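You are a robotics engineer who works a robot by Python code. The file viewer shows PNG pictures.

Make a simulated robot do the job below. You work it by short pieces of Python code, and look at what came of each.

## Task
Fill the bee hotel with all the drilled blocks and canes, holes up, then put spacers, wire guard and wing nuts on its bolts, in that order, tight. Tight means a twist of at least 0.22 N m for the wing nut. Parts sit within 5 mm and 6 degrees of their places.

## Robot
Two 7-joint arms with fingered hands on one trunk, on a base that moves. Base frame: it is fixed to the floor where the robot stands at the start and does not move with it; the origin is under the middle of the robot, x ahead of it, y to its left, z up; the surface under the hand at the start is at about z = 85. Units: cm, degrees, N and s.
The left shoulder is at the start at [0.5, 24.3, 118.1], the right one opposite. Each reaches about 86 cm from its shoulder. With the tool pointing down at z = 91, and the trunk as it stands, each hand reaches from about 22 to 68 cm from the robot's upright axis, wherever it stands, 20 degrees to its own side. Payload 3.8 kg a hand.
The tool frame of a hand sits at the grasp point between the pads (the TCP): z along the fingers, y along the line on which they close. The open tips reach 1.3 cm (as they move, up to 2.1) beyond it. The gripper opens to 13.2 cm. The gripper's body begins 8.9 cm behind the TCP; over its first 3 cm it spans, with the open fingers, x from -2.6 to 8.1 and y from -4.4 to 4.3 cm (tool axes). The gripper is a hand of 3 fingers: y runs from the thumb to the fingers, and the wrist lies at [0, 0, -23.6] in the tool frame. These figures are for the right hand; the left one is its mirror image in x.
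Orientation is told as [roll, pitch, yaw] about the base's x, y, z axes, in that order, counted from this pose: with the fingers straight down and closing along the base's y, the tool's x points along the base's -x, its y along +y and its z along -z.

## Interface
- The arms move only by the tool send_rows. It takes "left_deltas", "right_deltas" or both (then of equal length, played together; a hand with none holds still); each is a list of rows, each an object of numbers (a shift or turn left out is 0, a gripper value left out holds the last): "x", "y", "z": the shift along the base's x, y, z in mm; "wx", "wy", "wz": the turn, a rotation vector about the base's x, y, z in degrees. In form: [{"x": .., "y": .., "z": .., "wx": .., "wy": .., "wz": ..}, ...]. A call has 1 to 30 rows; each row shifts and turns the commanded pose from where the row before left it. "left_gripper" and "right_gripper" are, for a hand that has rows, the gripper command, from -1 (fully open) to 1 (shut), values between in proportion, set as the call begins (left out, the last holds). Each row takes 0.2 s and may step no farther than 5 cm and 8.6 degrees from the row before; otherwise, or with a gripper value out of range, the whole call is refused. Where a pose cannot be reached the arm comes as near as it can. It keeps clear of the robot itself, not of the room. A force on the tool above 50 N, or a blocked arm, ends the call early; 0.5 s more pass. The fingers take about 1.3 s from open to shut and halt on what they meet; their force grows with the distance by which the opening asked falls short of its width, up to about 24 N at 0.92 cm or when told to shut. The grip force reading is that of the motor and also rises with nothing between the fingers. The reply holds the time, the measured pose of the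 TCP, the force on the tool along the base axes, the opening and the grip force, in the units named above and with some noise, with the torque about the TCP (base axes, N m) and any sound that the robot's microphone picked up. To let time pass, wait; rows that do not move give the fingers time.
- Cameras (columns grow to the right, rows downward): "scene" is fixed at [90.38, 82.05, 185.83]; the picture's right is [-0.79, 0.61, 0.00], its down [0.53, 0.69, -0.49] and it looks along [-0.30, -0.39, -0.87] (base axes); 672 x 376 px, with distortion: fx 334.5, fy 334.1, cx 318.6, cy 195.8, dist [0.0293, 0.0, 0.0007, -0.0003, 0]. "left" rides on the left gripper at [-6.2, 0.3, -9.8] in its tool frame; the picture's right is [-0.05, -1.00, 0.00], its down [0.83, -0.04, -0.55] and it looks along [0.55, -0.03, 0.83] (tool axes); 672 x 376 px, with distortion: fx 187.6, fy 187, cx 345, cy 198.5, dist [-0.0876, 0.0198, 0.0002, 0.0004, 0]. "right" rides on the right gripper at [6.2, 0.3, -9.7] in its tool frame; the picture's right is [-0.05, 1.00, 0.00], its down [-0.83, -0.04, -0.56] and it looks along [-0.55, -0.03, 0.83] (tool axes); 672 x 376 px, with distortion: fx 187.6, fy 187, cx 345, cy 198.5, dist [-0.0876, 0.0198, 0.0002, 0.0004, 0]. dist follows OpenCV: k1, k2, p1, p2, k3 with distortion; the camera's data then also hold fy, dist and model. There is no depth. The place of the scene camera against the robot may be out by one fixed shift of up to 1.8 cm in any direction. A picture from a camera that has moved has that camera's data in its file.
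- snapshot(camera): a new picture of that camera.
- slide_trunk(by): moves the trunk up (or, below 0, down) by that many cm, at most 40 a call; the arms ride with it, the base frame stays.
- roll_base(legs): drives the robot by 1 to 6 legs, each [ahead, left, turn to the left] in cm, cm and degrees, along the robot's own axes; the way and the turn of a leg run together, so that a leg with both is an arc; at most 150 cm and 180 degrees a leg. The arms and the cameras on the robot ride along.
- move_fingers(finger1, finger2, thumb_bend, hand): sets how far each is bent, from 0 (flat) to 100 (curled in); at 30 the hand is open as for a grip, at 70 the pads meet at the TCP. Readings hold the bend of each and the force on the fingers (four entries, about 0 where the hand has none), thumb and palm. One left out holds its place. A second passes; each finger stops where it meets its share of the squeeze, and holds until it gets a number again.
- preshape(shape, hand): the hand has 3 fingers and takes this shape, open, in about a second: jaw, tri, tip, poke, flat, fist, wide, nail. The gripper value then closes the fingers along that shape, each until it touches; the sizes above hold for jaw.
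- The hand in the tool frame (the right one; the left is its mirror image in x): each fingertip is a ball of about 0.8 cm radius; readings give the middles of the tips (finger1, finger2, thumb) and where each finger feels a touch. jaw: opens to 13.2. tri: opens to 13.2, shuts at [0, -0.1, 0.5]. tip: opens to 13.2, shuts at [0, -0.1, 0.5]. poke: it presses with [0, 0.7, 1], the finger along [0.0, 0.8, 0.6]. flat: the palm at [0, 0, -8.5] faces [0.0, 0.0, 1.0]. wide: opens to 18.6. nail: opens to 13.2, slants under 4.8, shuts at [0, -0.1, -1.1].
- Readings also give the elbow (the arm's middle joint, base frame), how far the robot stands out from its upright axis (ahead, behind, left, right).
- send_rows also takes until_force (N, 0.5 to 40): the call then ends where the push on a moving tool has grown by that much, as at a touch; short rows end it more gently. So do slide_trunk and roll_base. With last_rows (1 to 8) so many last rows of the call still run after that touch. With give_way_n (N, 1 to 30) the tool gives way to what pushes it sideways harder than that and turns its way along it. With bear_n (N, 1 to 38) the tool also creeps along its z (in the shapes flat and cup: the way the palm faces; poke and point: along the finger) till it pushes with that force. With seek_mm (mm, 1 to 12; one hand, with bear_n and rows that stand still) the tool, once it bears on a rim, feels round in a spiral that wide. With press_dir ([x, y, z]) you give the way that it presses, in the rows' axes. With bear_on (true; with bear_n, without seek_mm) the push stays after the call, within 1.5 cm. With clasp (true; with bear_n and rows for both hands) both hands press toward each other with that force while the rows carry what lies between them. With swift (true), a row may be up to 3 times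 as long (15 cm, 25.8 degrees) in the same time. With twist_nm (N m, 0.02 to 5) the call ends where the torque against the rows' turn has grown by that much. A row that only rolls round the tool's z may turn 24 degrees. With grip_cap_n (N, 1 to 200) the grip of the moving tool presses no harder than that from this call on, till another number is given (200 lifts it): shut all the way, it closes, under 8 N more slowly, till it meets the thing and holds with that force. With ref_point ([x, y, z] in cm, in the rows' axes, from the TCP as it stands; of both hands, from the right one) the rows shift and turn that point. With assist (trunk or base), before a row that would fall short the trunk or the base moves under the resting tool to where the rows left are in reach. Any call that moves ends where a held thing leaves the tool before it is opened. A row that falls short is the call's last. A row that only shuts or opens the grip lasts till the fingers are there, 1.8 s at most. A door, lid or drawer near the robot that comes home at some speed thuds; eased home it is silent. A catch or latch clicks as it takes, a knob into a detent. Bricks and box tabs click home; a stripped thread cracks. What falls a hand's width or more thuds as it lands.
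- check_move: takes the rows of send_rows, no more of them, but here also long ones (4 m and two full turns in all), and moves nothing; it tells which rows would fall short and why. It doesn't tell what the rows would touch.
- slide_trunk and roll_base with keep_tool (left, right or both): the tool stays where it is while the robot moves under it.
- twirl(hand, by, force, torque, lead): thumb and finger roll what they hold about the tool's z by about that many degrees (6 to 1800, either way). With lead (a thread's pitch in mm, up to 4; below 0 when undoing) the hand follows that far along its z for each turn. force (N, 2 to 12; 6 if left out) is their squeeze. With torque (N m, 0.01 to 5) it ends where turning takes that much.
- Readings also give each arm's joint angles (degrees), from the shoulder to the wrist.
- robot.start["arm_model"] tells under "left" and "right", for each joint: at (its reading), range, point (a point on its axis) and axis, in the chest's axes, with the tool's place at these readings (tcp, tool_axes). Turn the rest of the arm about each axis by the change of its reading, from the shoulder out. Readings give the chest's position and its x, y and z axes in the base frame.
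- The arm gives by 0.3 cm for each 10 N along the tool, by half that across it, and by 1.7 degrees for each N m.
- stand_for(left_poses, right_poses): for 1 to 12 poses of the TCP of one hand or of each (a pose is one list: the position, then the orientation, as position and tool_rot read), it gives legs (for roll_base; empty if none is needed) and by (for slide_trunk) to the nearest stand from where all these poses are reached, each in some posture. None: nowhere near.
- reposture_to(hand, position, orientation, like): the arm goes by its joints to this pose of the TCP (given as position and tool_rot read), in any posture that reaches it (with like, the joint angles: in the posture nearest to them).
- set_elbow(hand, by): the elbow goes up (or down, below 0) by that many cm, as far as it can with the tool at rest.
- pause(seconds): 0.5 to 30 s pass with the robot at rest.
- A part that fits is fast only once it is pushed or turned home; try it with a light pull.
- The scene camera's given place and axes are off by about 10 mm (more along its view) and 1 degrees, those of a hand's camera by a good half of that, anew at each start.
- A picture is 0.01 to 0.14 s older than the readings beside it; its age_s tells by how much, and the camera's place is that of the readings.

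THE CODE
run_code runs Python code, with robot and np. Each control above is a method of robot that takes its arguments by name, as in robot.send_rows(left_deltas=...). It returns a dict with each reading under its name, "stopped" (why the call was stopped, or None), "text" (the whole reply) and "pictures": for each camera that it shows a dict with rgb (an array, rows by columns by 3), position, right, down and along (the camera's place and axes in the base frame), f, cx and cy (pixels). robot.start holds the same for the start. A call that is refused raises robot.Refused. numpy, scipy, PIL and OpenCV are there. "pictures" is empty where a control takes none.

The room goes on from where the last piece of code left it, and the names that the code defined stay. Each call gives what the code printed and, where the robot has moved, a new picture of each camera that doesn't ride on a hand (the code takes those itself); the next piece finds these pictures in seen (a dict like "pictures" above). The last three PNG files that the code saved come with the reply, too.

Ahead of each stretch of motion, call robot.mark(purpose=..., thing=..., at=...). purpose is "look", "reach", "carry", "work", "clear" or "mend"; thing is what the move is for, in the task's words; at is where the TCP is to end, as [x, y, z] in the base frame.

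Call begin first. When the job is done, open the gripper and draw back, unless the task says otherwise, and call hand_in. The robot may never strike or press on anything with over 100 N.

Request:
begin()

```text
The code runs in /workdir/runs/start0.
clock: 0.0
left_position: [33.54, 48.22, 115.06]
left_tool_rot: [0.0, 0.1, 0.1]
left_force: [0.0, 0.1, 0.7]
left_moment: [-0.01, 0.0, 0.0]
left_width: 13.21
left_gripper_force: 0.0
left_shape: jaw
left_bend: [30.0, 30.0, 30.0]
left_finger forces: [0.0, 0.0, 0.1, 0.0, 0.0, 0.1]
left_fingertips: [[-1.18, 7.4, 0.51], [1.24, 7.31, 0.51], [0.03, -7.5, 0.33]]
left_joint angles: [9.7, 119.8, 7.4, 96.5, -59.3, 95.4, -77.8]
left_elbow: [4.25, 52.07, 134.64]
right_position: [36.62, 6.77, 109.02]
right_tool_rot: [0.1, 0.0, -0.1]
right_force: [0.3, 0.1, -0.5]
right_moment: [-0.01, -0.02, 0.0]
right_width: 13.2
right_gripper_force: 0.1
right_shape: jaw
right_bend: [30.0, 30.0, 30.0]
right_finger forces: [0.0, 0.0, 0.0, 0.0, 0.0, 0.0]
right_fingertips: [[1.23, 7.35, 0.51], [-1.22, 7.37, 0.44], [-0.08, -7.52, 0.46]]
right_joint angles: [106.4, 25.6, -63.7, 92.1, 101.7, -99.8, 0.9]
right_elbow: [34.33, -22.28, 127.15]
trunk travel left (down, up): [-48.2, 0.0]
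robot x, y, heading: [-0.17, -0.45, 0.0]
stands out: [42.4, 28.0, 59.1, 31.0]
chest position: [-1.95, 0.07, 118.36]
chest axes: [[0.9927, 0.0, -0.121], [0.0, 1.0, 0.0], [0.121, 0.0, 0.9927]]
at 0 s; pictures: scene
```

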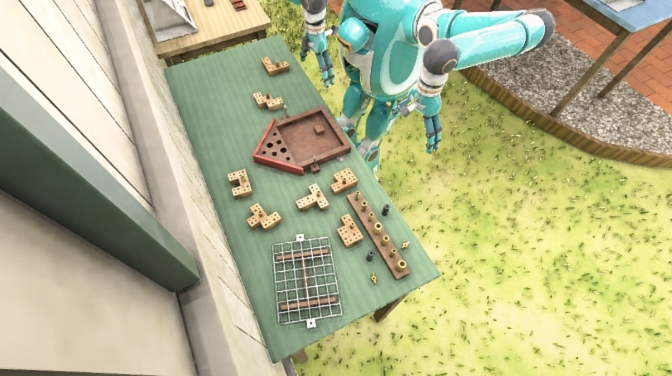

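```python
import numpy as np, cv2, json
from PIL import Image
print(robot.start.keys())
print(json.dumps(robot.start['arm_model'], default=str)[:3000])
def save(p,name,scale=1,crop=None):
    im=p['rgb'] if isinstance(p,dict) else p
    if crop: im=im[crop[1]:crop[3],crop[0]:crop[2]]
    im=cv2.resize(im,None,fx=scale,fy=scale,interpolation=cv2.INTER_CUBIC)
    Image.fromarray(im).save(name)
S=robot.snapshot(camera='scene'); print(S.keys())
sc=S['pictures']['scene']
print({k:v for k,v in sc.items() if k!='rgb'})
L0=robot.snapshot(camera='left')['pictures']['left']
R0=robot.snapshot(camera='right')['pictures']['right']
print({k:v for k,v in L0.items() if k!='rgb'})
print({k:v for k,v in R0.items() if k!='rgb'})
save(sc,'sc.png',4,(190,30,450,350)); save(L0,'l.png',2); save(R0,'r.png',2)
```

```text
dict_keys(['stopped', 'text', 'clock', 'left_position', 'left_tool_rot', 'left_force', 'left_moment', 'left_width', 'left_gripper_force', 'left_shape', 'left_bend', 'left_finger forces', 'left_fingertips', 'left_joint angles', 'left_elbow', 'right_position', 'right_tool_rot', 'right_force', 'right_moment', 'right_width', 'right_gripper_force', 'right_shape', 'right_bend', 'right_finger forces', 'right_fingertips', 'right_joint angles', 'right_elbow', 'trunk travel left (down, up)', 'robot x, y, heading', 'stands out', 'chest position', 'chest axes', 'pictures', 'arm_model'])
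{"left": {"at": [9.71, 119.8, 7.35, 96.49, -59.28, 95.38, -77.76], "range": [[-66.0, 170.0], [-23.0, 147.0], [-147.0, 147.0], [2.0, 144.0], [-164.0, 164.0], [-115.0, 115.0], [-172.0, 172.0]], "point": [[2.0, 17.39, 0.0], [2.34, 24.28, 0.03], [1.99, 32.68, 4.81], [3.99, 51.96, 16.75], [13.29, 52.47, 20.31], [32.61, 48.23, 24.59], [33.28, 48.23, 19.13]], "axis": [[0.0, -0.9553, -0.2955], [0.9857, -0.0498, 0.1611], [0.0368, -0.8687, -0.494], [0.2893, 0.4824, -0.8268], [-0.9546, 0.2099, -0.2115], [0.2092, 0.9775, 0.0256], [-0.1218, 0.0, 0.9926]], "slides": [false, false, false, false, false, false, false], "tcp": [35.48, 48.22, 1.13], "tool_axes": [[-0.9926, -0.0012, -0.1218], [-0.0012, 1.0, -0.0002], [0.1218, 0.0, -0.9926]]}, "right": {"at": [106.42, 25.63, -63.73, 92.1, 101.71, -99.76, 0.88], "range": [[-66.0, 170.0], [-23.0, 147.0], [-147.0, 147.0], [2.0, 144.0], [-164.0, 164.0], [-115.0, 115.0], [-172.0, 172.0]], "point": [[2.0, -17.39, 0.0], [3.96, -23.52, 2.5], [13.13, -24.08, 5.5], [34.55, -22.47, 13.04], [37.04, -13.15, 15.57], [36.36, 6.79, 18.96], [37.02, 6.79, 13.5]], "axis": [[0.0, -0.9553, 0.2955], [0.2826, -0.2835, -0.9164], [0.9488, -0.0577, 0.3104], [-0.3158, -0.1696, 0.9336], [-0.0336, 0.9853, 0.1676], [0.9926, 0.0133, 0.1208], [0.1208, 0.0009, -0.9927]], "slides": [false, false, false, false, false, false, false], "tcp": [39.21, 6.81, -4.5], "tool_axes": [[-0.9927, 0.002, -0.1208], [0.0019, 1.0, 0.0012], [0.1208, 0.0009, -0.9927]]}}
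dict_keys(['stopped', 'text', 'taken', 'pictures'])
{'position': array([ 90.38,  82.05, 185.83]), 'right': array([-0.7946,  0.6071,  0.    ]), 'down': array([ 0.53  ,  0.6937, -0.4878]), 'along': array([-0.2961, -0.3876, -0.873 ]), 'f': 334.5, 'cx': 318.6, 'cy': 195.8, 'fy': 334.1, 'dist': array([ 0.0293,  0.    ,  0.0007, -0.0003,  0.    ]), 'model': 'radial', 'age_s': 0.043}
{'position': array([ 39.92,  48.55, 125.  ]), 'right': array([ 5.240e-02, -9.986e-01,  3.000e-04]), 'down': array([-0.8308, -0.0435,  0.5548]), 'along': array([-0.554 , -0.0293, -0.832 ]), 'f': 187.6, 'cx': 345.0, 'cy': 198.5, 'fy': 187.0, 'dist': array([-0.0876,  0.0198,  0.0002,  0.0004,  0.    ]), 'model': 'radial', 'age_s': 0.024}
{'position': array([ 30.24,   7.1 , 118.82]), 'right': array([5.360e-02, 9.985e-01, 1.000e-04]), 'down': array([ 0.8301, -0.0447,  0.5557]), 'along': array([ 0.5549, -0.0297, -0.8313]), 'f': 187.6, 'cx': 345.0, 'cy': 198.5, 'fy': 187.0, 'dist': array([-0.0876,  0.0198,  0.0002,  0.0004,  0.    ]), 'model': 'radial', 'age_s': 0.029}
at 0 s; pictures: sc.png, l.png, r.png
```

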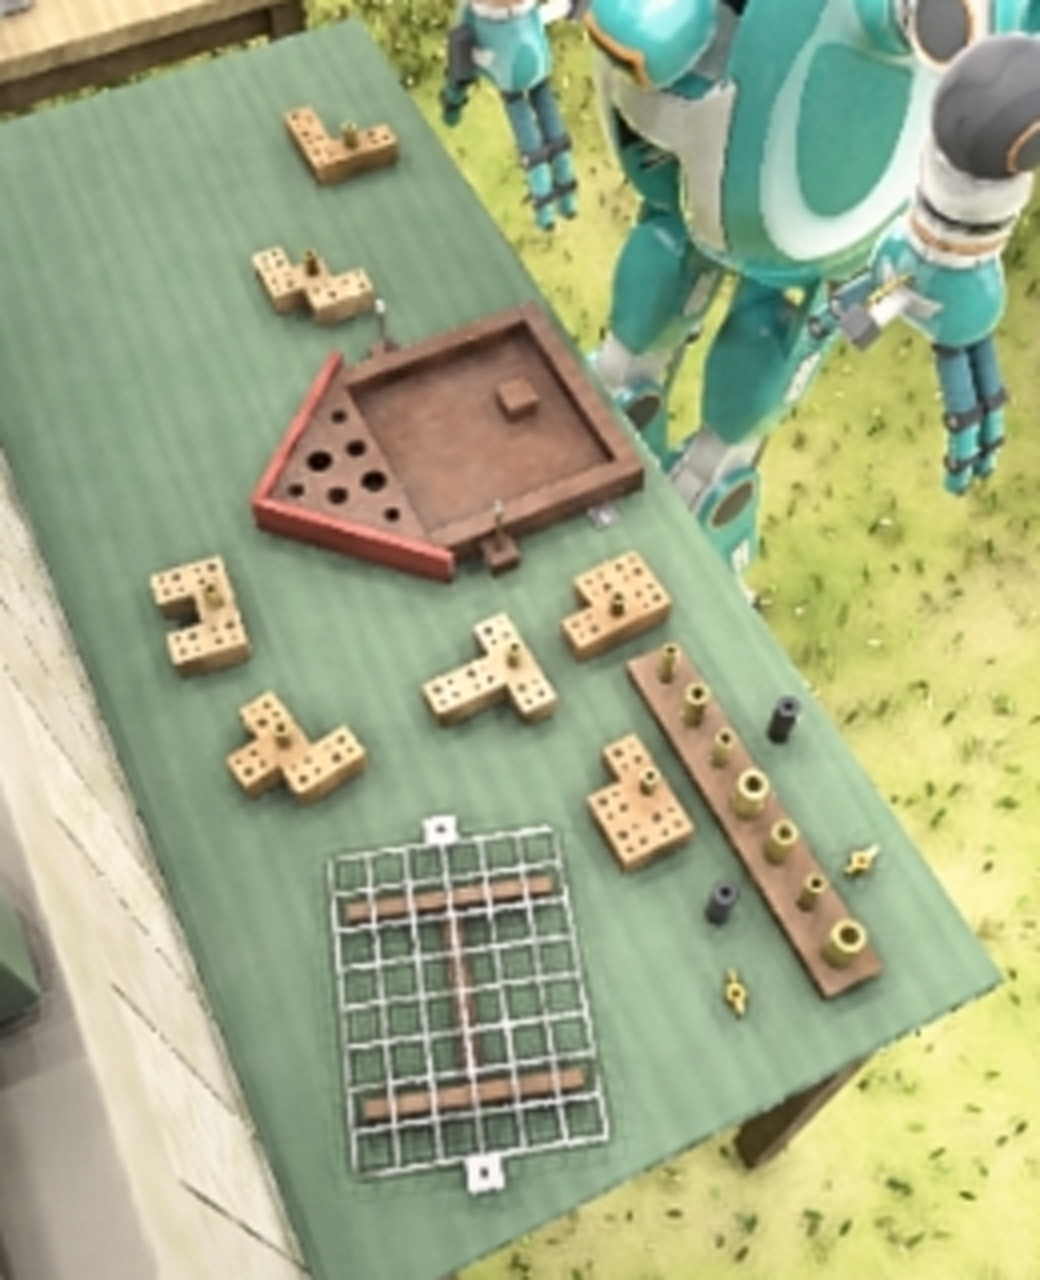

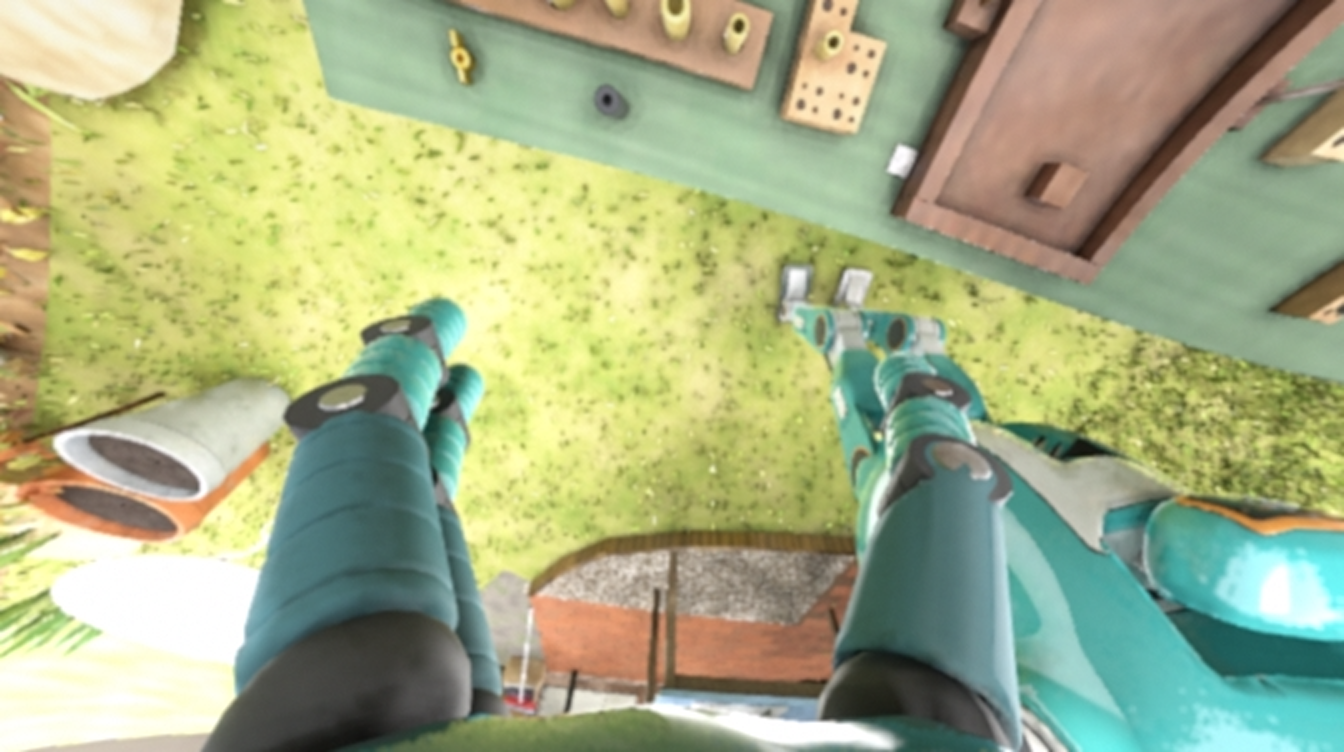

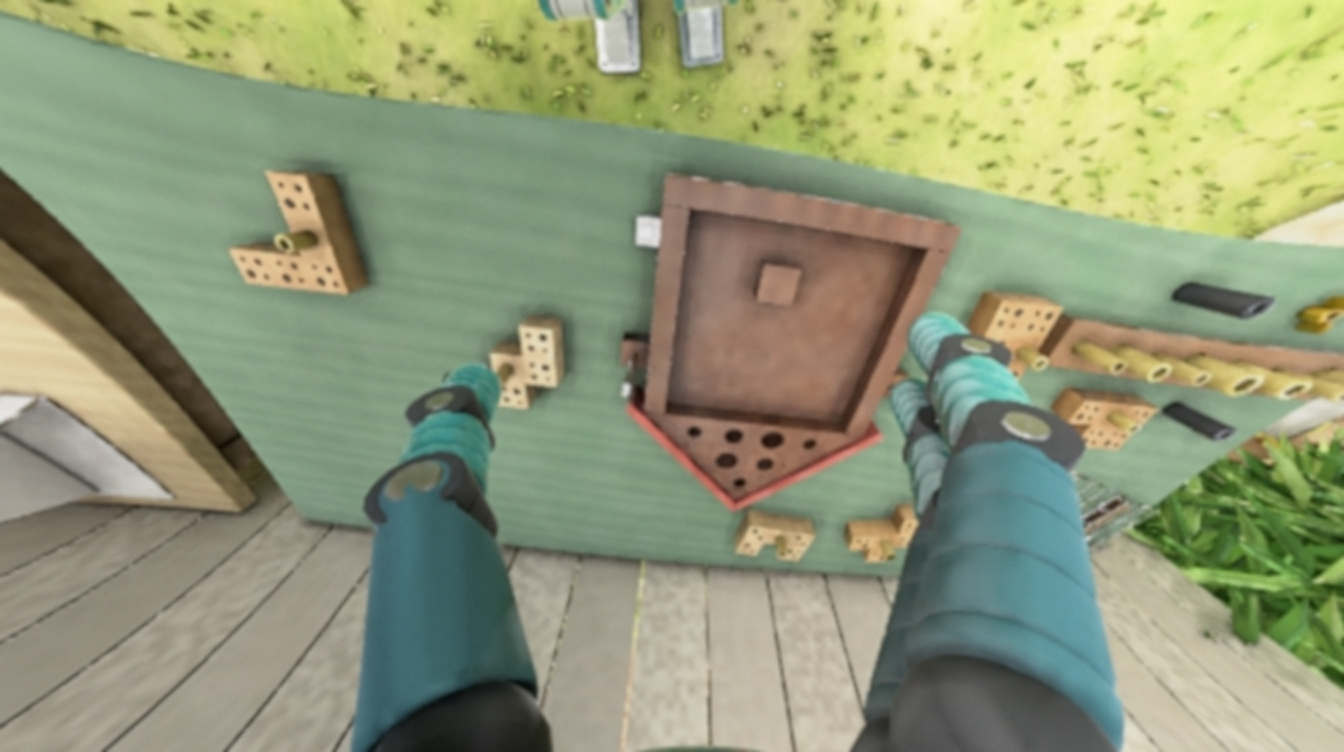

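```python
def snap(cam,n=6):
    ps=[robot.snapshot(camera=cam)['pictures'][cam] for i in range(n)]
    p=dict(ps[-1]); p['rgb']=np.clip(np.mean([q['rgb'].astype(float) for q in ps],0)+.5,0,255).astype(np.uint8)
    for k in ['position','right','down','along']:
        p[k]=np.mean([q[k] for q in ps],0)
    return p
def Rm(p):
    R=np.array([p['right'],p['down'],p['along']],float)
    u,s,vt=np.linalg.svd(R); return u@vt
def proj(p,X):
    X=np.asarray(X,float); c=(X-p['position'])@Rm(p).T
    x=c[...,0]/c[...,2]; y=c[...,1]/c[...,2]
    k1,k2,p1,p2,k3=p['dist']; r2=x*x+y*y
    d=1+k1*r2+k2*r2*r2+k3*r2**3
    xd=x*d+2*p1*x*y+p2*(r2+2*x*x); yd=y*d+p1*(r2+2*y*y)+2*p2*x*y
    return np.stack([p['f']*xd+p['cx'],p['fy']*yd+p['cy']],-1)
def ray(p,uv):
    uv=np.asarray(uv,float)
    xd=(uv[...,0]-p['cx'])/p['f']; yd=(uv[...,1]-p['cy'])/p['fy']
    k1,k2,p1,p2,k3=p['dist']; x=xd.copy(); y=yd.copy()
    for i in range(60):
        r2=x*x+y*y; d=1+k1*r2+k2*r2*r2+k3*r2**3
        x=(xd-(2*p1*x*y+p2*(r2+2*x*x)))/d; y=(yd-(p1*(r2+2*y*y)+2*p2*x*y))/d
    v=np.stack([x,y,np.ones_like(x)],-1)@Rm(p)
    return v/np.linalg.norm(v,axis=-1,keepdims=True)
def hit(p,uv,z):
    v=ray(p,uv); t=(z-p['position'][2])/v[...,2]
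    return p['position']+v*t[...,None]
def tri(obs):
    A=np.zeros((3,3)); b=np.zeros(3)
    for p,uv in obs:
        v=ray(p,uv); M=np.eye(3)-np.outer(v,v); A+=M; b+=M@p['position']
    X=np.linalg.solve(A,b)
    return X,[np.round(proj(p,X)-uv,1) for p,uv in obs]
def ortho(p,z,x0,x1,y0,y1,s=20,grid=5,name=None,marks=None):
    # picture: up = +x, left = +y
    W=int((y1-y0)*s); H=int((x1-x0)*s)
    ys=y1-(np.arange(W)+.5)/s; xs=x1-(np.arange(H)+.5)/s
    Y,X=np.meshgrid(ys,xs); P=np.stack([X,Y,np.full_like(X,z)],-1)
    uv=proj(p,P).astype(np.float32)
    c=(P-p['position'])@Rm(p).T
    bad=(c[...,2]<=0)|(np.hypot(c[...,0],c[...,1])>3.2*c[...,2]); uv[bad]=-10
    im=cv2.remap(p['rgb'],uv[...,0],uv[...,1],cv2.INTER_CUBIC)
    if grid:
        ov=im.copy()
        for x in np.arange(np.ceil(x0/grid)*grid,x1,grid):
            r=int((x1-x)*s); cv2.line(ov,(0,r),(W,r),(0,0,255),1); cv2.putText(im,'%g'%x,(2,r-2),0,.45,(0,0,160),1);cv2.putText(ov,'%g'%x,(2,r-2),0,.45,(0,0,160),1)
        for y in np.arange(np.ceil(y0/grid)*grid,y1,grid):
            r=int((y1-y)*s); cv2.line(ov,(r,0),(r,H),(0,0,255),1); cv2.putText(im,'%g'%y,(r+2,12),0,.45,(0,0,160),1);cv2.putText(ov,'%g'%y,(r+2,12),0,.45,(0,0,160),1)
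        im=cv2.addWeighted(im,.75,ov,.25,0)
    if marks is not None:
        for m in marks:
            m=np.atleast_2d(np.asarray(m,float))
            q=np.stack([(y1-m[:,1])*s-.5,(x1-m[:,0])*s-.5],-1)
            if len(q)==1: cv2.drawMarker(im,tuple(np.round(q[0]).astype(int).tolist()),(255,0,0),cv2.MARKER_CROSS,9,1)
            else: cv2.polylines(im,[np.round(q*16).astype(np.int32)],True,(255,0,0),1,cv2.LINE_AA,4)
    if name: Image.fromarray(im).save(name)
    return im
sc=snap('scene',12); L0=snap('left',8); R0=snap('right',8)
ortho(sc,87,15,80,-30,72,14,name='o_sc.png')
ortho(R0,87,15,80,-30,72,14,name='o_r.png')
ortho(L0,87,15,80,-30,72,14,name='o_l.png');
```

```text
at 0 s; pictures: o_sc.png, o_r.png, o_l.png
```

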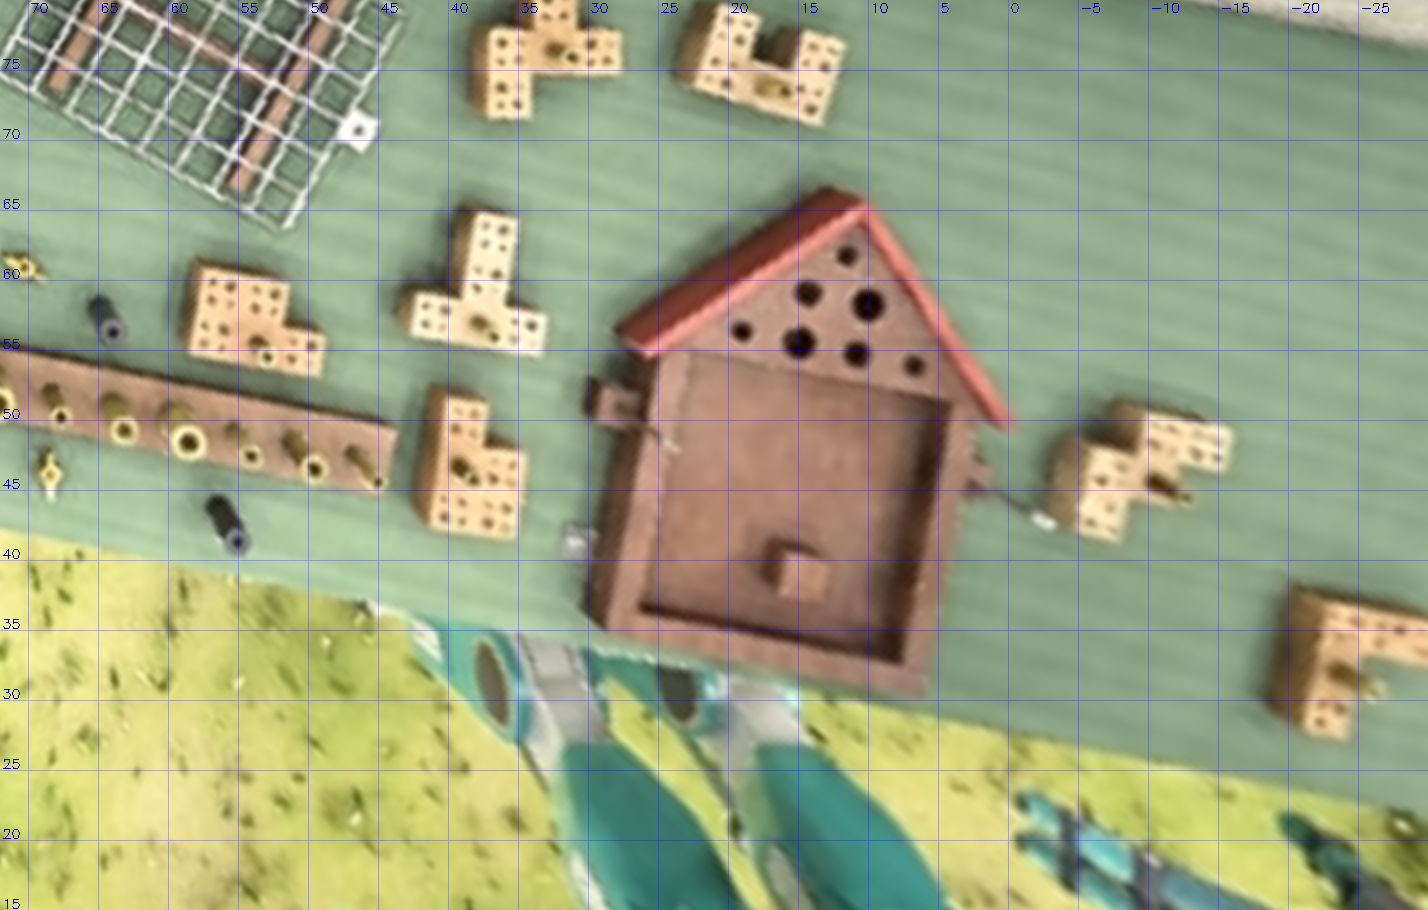

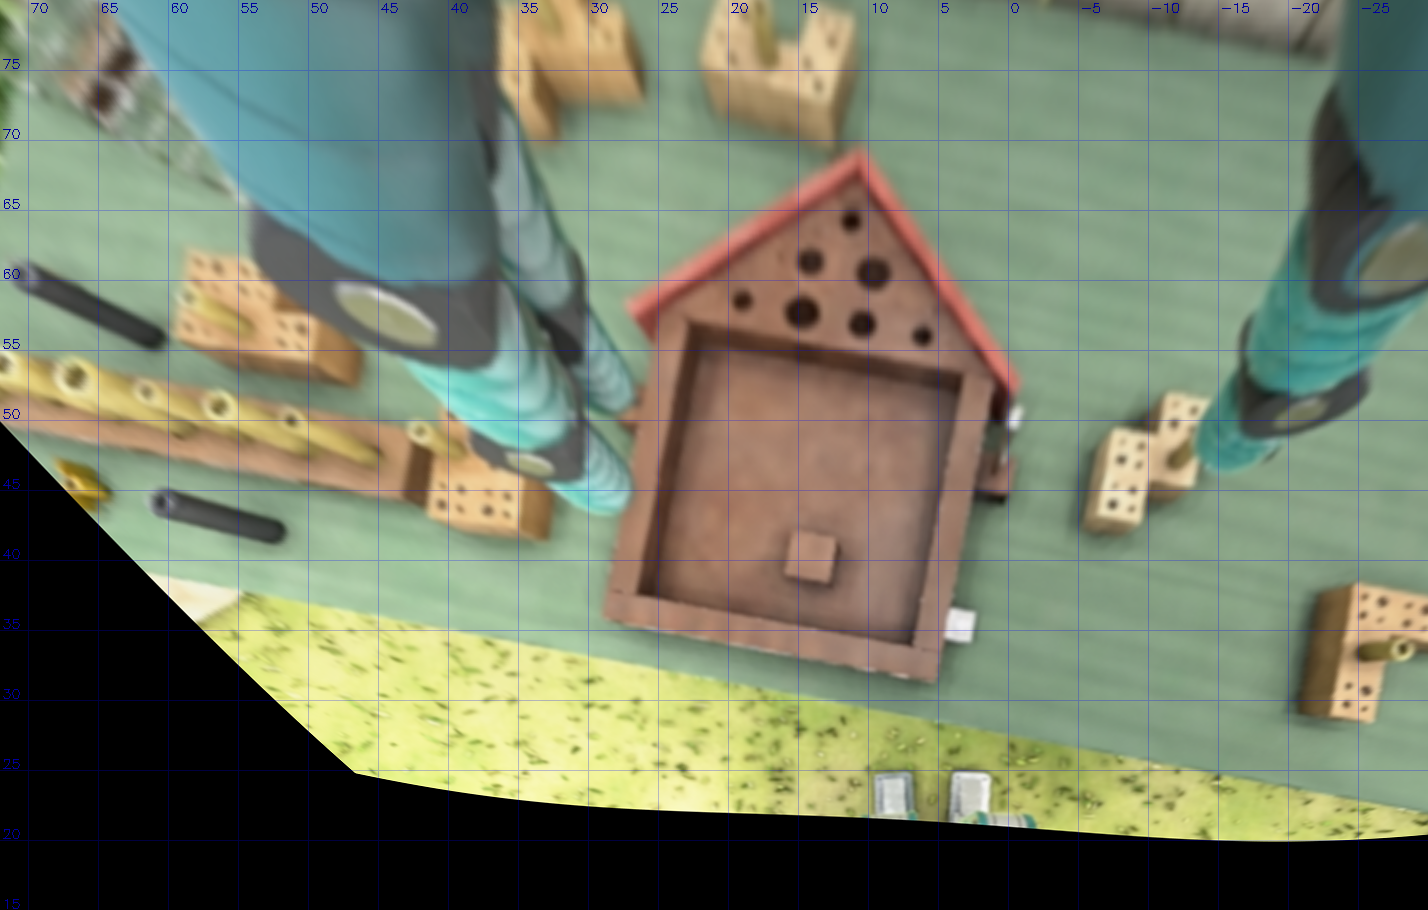

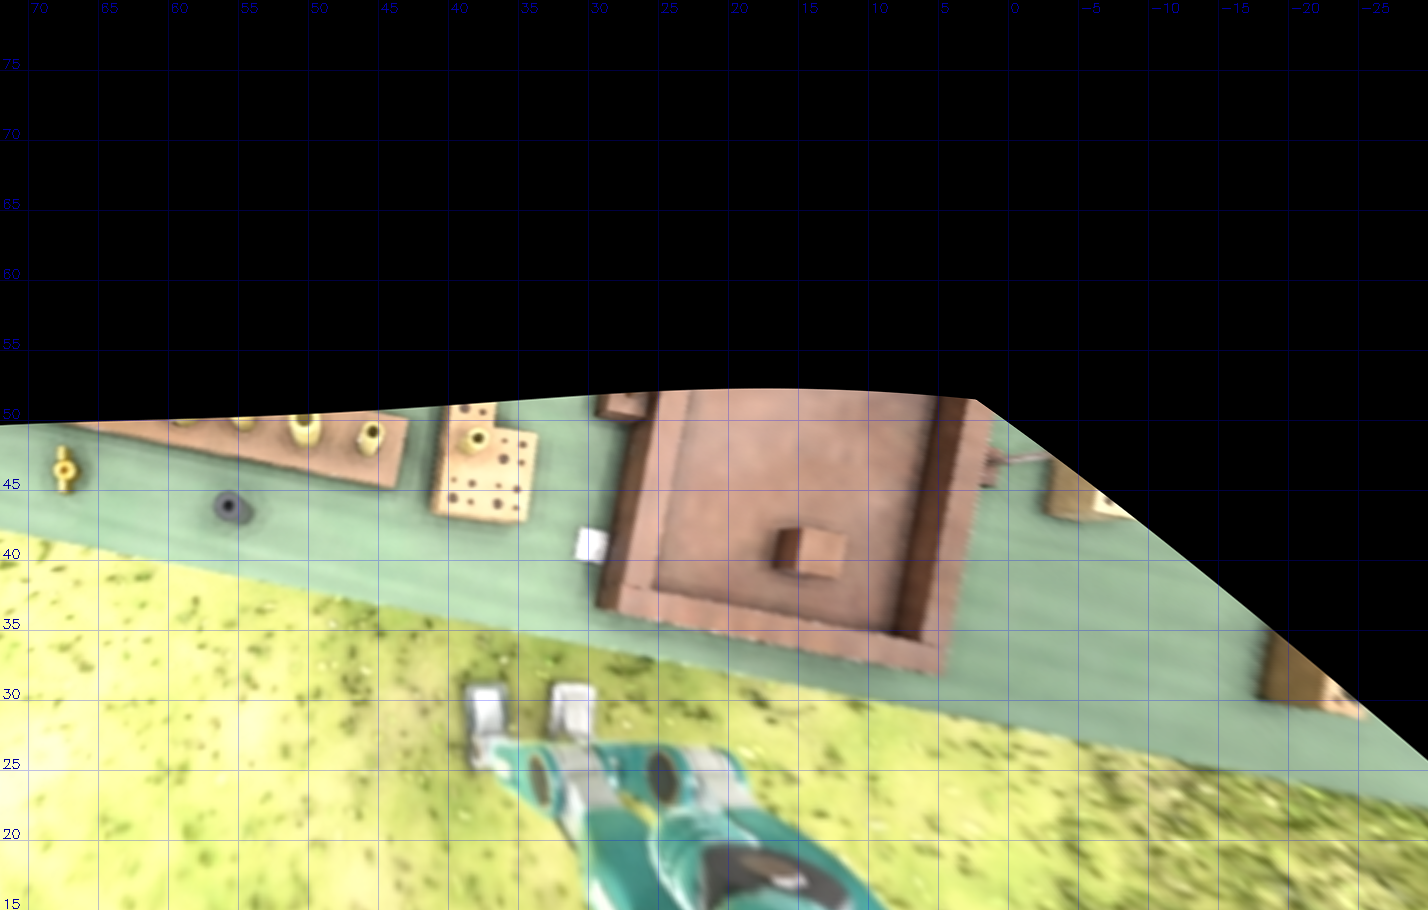

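```python
ortho(sc,88,38,98,25,85,22,name='a.png')
ortho(sc,88,24,82,-36,28,20,name='b.png')
save(sc,'c.png',8,(260,170,420,340))
```

```text
at 0 s; pictures: a.png, b.png, c.png
```

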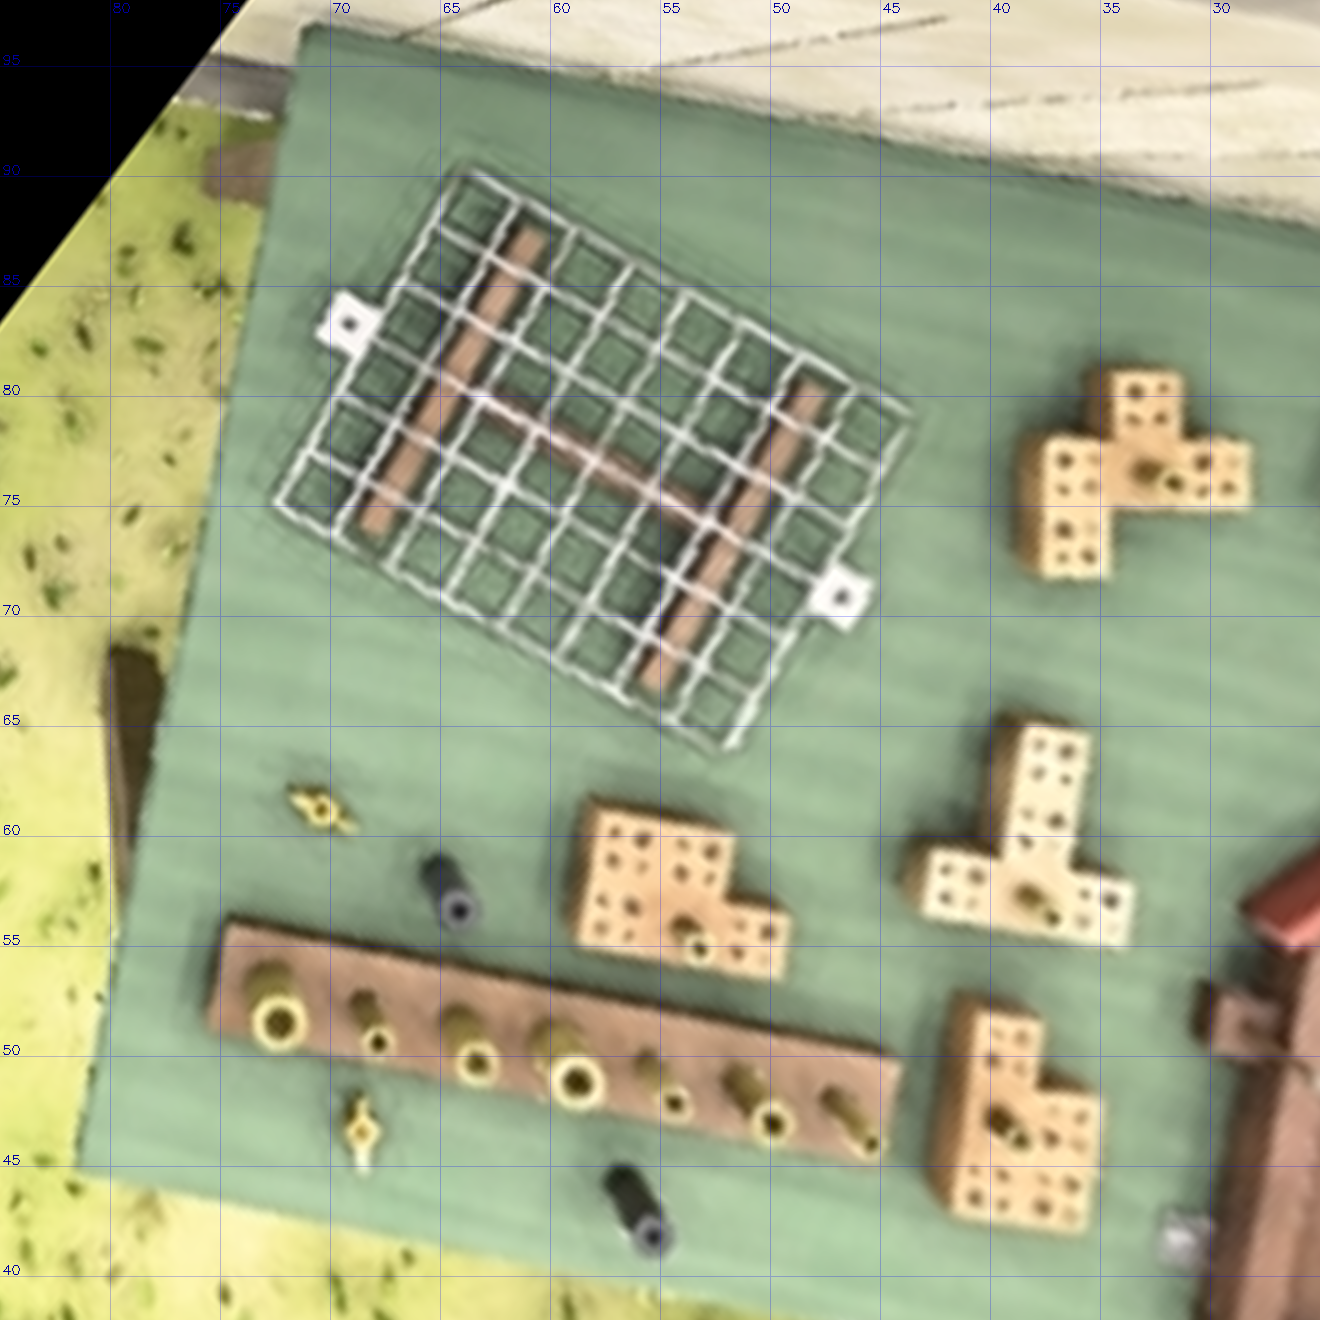

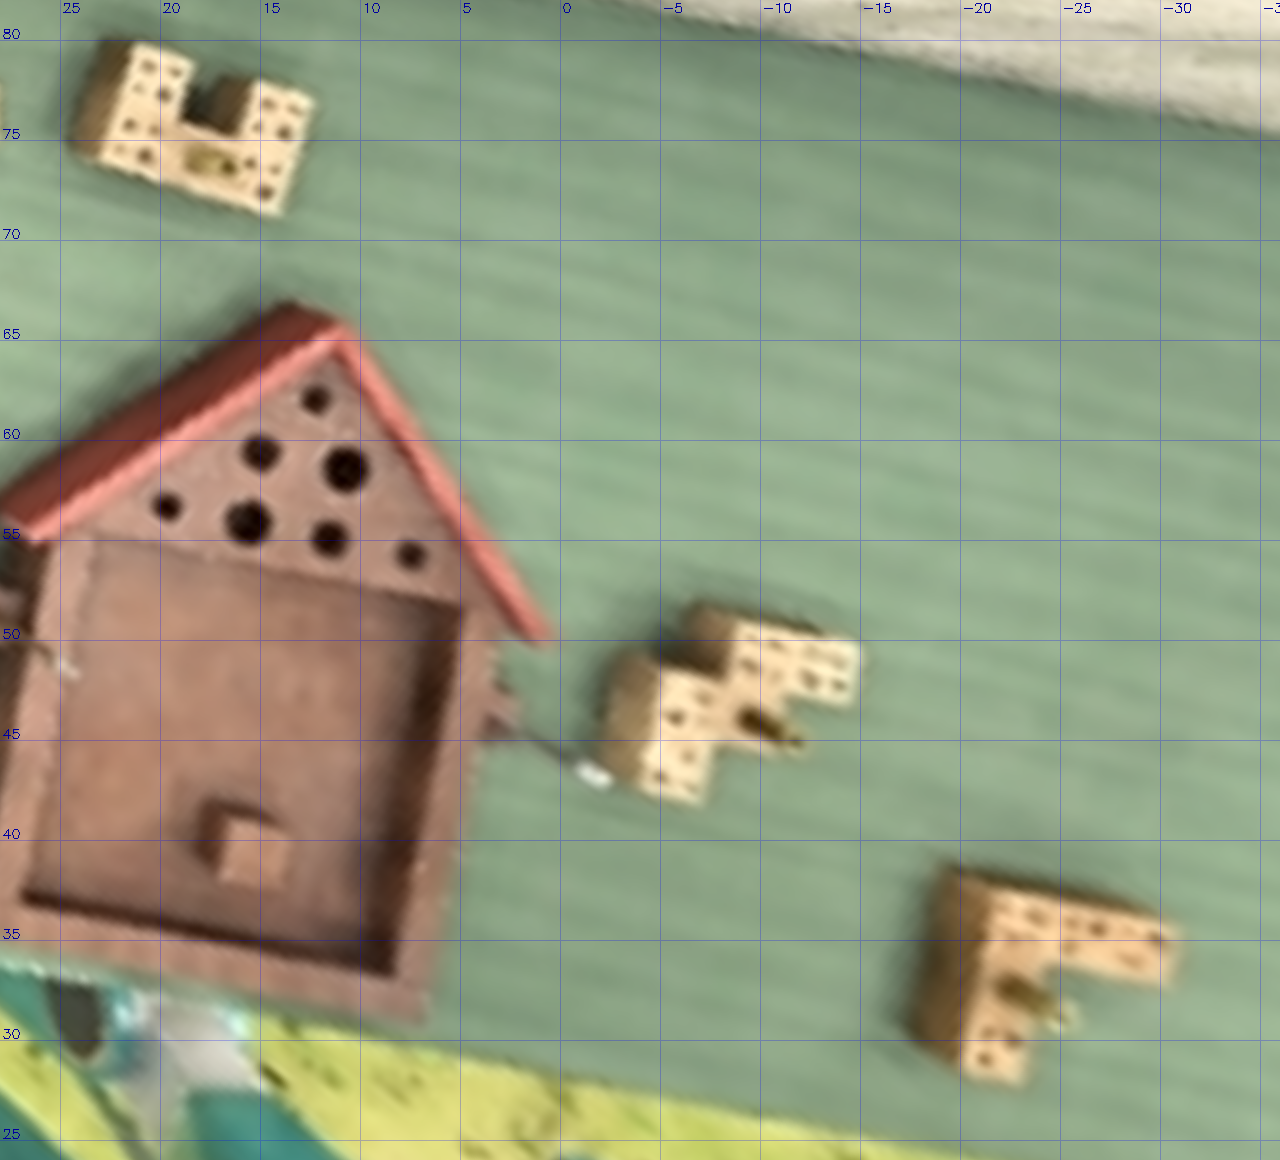

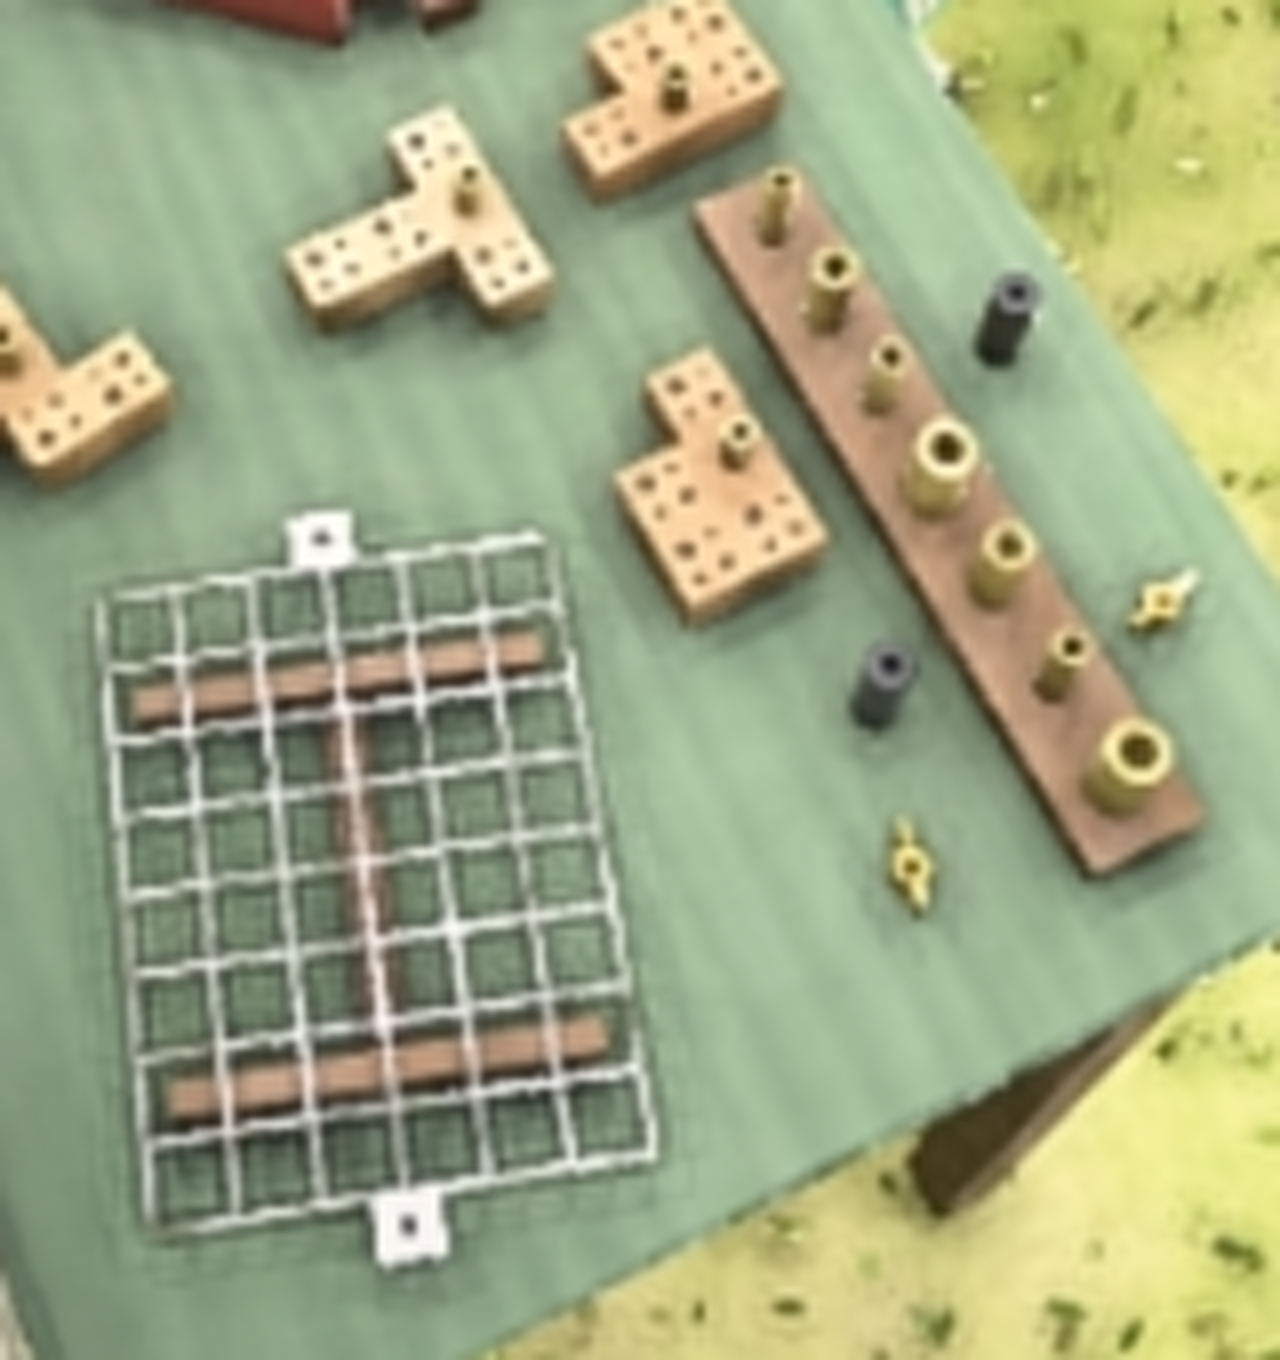

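```python
shp={'V':["XXX","S..","X.."],'W':[".XX","XS.","X.."],'U':["X.X","XSX"],'F':[".X.","XSX","X.."],'T':[".X.",".X.","XSX"],'P1':["X.","SX","XX"],'P2':["XX.","XSX"]}
# cells in (a: up=+x, b: left=+y) relative to stub
cells={}
for k,rows in shp.items():
    s=[(i,j) for i,r in enumerate(rows) for j,c in enumerate(r) if c=='S'][0]
    cells[k]=[(-(i-s[0]),-(j-s[1])) for i,r in enumerate(rows) for j,c in enumerate(r) if c!='.']
def rot(c,n):
    for _ in range(n%4): c=[(-b,a) for a,b in c]
    return c
# tray: a=0..5 from near to far, b=0..5 from right to left; fixed cell a=1, b=2
free={(a,b) for a in range(6) for b in range(6)}-{(1,2)}
sols=[]
def rec(fr,left,pl):
    if not left: sols.append(dict(pl)); return
    t=min(fr)
    for k in left:
        for n in range(4):
            c=rot(cells[k],n)
            for q in c:
                o=(t[0]-q[0],t[1]-q[1]); cc={(o[0]+a,o[1]+b) for a,b in c}
                if cc<=fr: rec(fr-cc,[x for x in left if x!=k],pl+[(k,(o,n))])
rec(free,list(cells),[])
print(len(sols))
for s in sols:
    g=[['##' for b in range(6)] for a in range(6)]
    for k,(o,n) in s.items():
        for a,b in rot(cells[k],n): g[o[0]+a][o[1]+b]=(k[-1]+('*' if (a,b)==(0,0) else ' '))
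    print(s); print('\n'.join(' '.join(g[a][::-1]) for a in range(5,-1,-1))); print()
ps=[robot.snapshot(camera='right')['pictures']['right'] for i in range(10)]
print(np.std([p['position'] for p in ps],0),np.std([p['along'] for p in ps],0))
print(robot.start['text'])
```

```text
1
{'W': ((1, 1), 3), 'V': ((0, 2), 1), 'P2': ((1, 4), 1), 'T': ((3, 0), 1), 'F': ((3, 4), 0), 'P1': ((5, 1), 3), 'U': ((5, 4), 2)}
U  U* U  1  1* 1 
U  F  U  1  1  T 
F  F* F  T  T  T*
F  2  V  W  W  T 
2  2* V  ## W* W 
2  2  V  V* V  W 

[3.55271368e-15 0.00000000e+00 2.84217094e-14] [0.00000000e+00 3.46944695e-18 1.11022302e-16]
clock: 0.0
left_position: [33.54, 48.22, 115.06]
left_tool_rot: [0.0, 0.1, 0.1]
left_force: [0.0, 0.1, 0.7]
left_moment: [-0.01, 0.0, 0.0]
left_width: 13.21
left_gripper_force: 0.0
left_shape: jaw
left_bend: [30.0, 30.0, 30.0]
left_finger forces: [0.0, 0.0, 0.1, 0.0, 0.0, 0.1]
left_fingertips: [[-1.18, 7.4, 0.51], [1.24, 7.31, 0.51], [0.03, -7.5, 0.33]]
left_joint angles: [9.7, 119.8, 7.4, 96.5, -59.3, 95.4, -77.8]
left_elbow: [4.25, 52.07, 134.64]
right_position: [36.62, 6.77, 109.02]
right_tool_rot: [0.1, 0.0, -0.1]
right_force: [0.3, 0.1, -0.5]
right_moment: [-0.01, -0.02, 0.0]
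right_width: 13.2
right_gripper_force: 0.1
right_shape: jaw
right_bend: [30.0, 30.0, 30.0]
right_finger forces: [0.0, 0.0, 0.0, 0.0, 0.0, 0.0]
right_fingertips: [[1.23, 7.35, 0.51], [-1.22, 7.37, 0.44], [-0.08, -7.52, 0.46]]
right_joint angles: [106.4, 25.6, -63.7, 92.1, 101.7, -99.8, 0.9]
right_elbow: [34.33, -22.28, 127.15]
trunk travel left (down, up): [-48.2, 0.0]
robot x, y, heading: [-0.17, -0.45, 0.0]
stands out: [42.4, 28.0, 59.1, 31.0]
chest position: [-1.95, 0.07, 118.36]
chest axes: [[0.9927, 0.0, -0.121], [0.0, 1.0, 0.0], [0.121, 0.0, 0.9927]]
at 0 s; pictures: none, as the robot has not moved
```

```python
save(sc,'a.png',5,(280,0,560,200))
Lp=[[74,17,90,0,0,180],[76.5,32.5,90,0,0,170],[77,57.5,88,0,0,170],[62.5,11.5,91,0,0,170],[46.5,68,86,0,0,170],[53,72,90,0,0,170],[46,1.5,97,0,0,170],[40,20,90,0,0,170]]
Rp=[[33,-23,90,0,0,0],[46.5,-9.5,90,0,0,0],[38,10,90,0,0,0],[46,1.5,97,0,0,0]]
r=robot.stand_for(left_poses=Lp,right_poses=Rp); print(r)
r=robot.stand_for(left_poses=Lp); print(r)
r=robot.stand_for(right_poses=Rp); print(r)
r=robot.stand_for(right_poses=Rp+[[74,17,90,0,0,0]]); print(r)
print(robot.check_move(left_deltas=[dict(x=405,y=-310,z=-250)]))
```

```text
{'stopped': None, 'text': 'legs: [[7.5, 22.5, 0.0], [0.0, 0.0, -30.0]]\nby: -30.0', 'legs': [[7.5, 22.5, 0.0], [0.0, 0.0, -30.0]], 'by': -30.0, 'pictures': {}}
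{'stopped': None, 'text': 'legs: [[15.0, 37.5, 0.0], [0.0, 0.0, -60.0]]\nby: 0.0', 'legs': [[15.0, 37.5, 0.0], [0.0, 0.0, -60.0]], 'by': 0.0, 'pictures': {}}
{'stopped': None, 'text': 'legs: []\nby: 0.0', 'legs': [], 'by': 0.0, 'pictures': {}}
{'stopped': None, 'text': 'legs: [[15.0, 45.0, 0.0]]\nby: -20.0', 'legs': [[15.0, 45.0, 0.0]], 'by': -20.0, 'pictures': {}}
{'stopped': None, 'text': 'left hand would fall short: row 1 (row 1: joint 1, 2 at its end (1 is at the shoulder); short by 33.5 cm and 0.0 degrees; no clear posture reaches the last pose from here; it does with the base 10.0 cm ahead and 0.0 to the left and the trunk moved by -15.0; with assist the robot looks for a place from which the rows are in reach)\nleft fingertips at the last pose, as now bent (base frame): [[75.2, 24.6, 89.7], [72.8, 24.6, 89.7], [74.1, 9.7, 89.8]]', 'left hand would fall short': 'row 1 (row 1: joint 1, 2 at its end (1 is at the shoulder); short by 33.5 cm and 0.0 degrees; no clear posture reaches the last pose from here; it does with the base 10.0 cm ahead and 0.0 to the left and the trunk moved by -15.0; with assist the robot looks for a place from which the rows are in reach)', 'left fingertips at the last pose, as now bent (base frame)': [[75.2, 24.6, 89.7], [72.8, 24.6, 89.7], [74.1, 9.7, 89.8]], 'pictures': {}}
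at 0 s; pictures: scene, a.png
```

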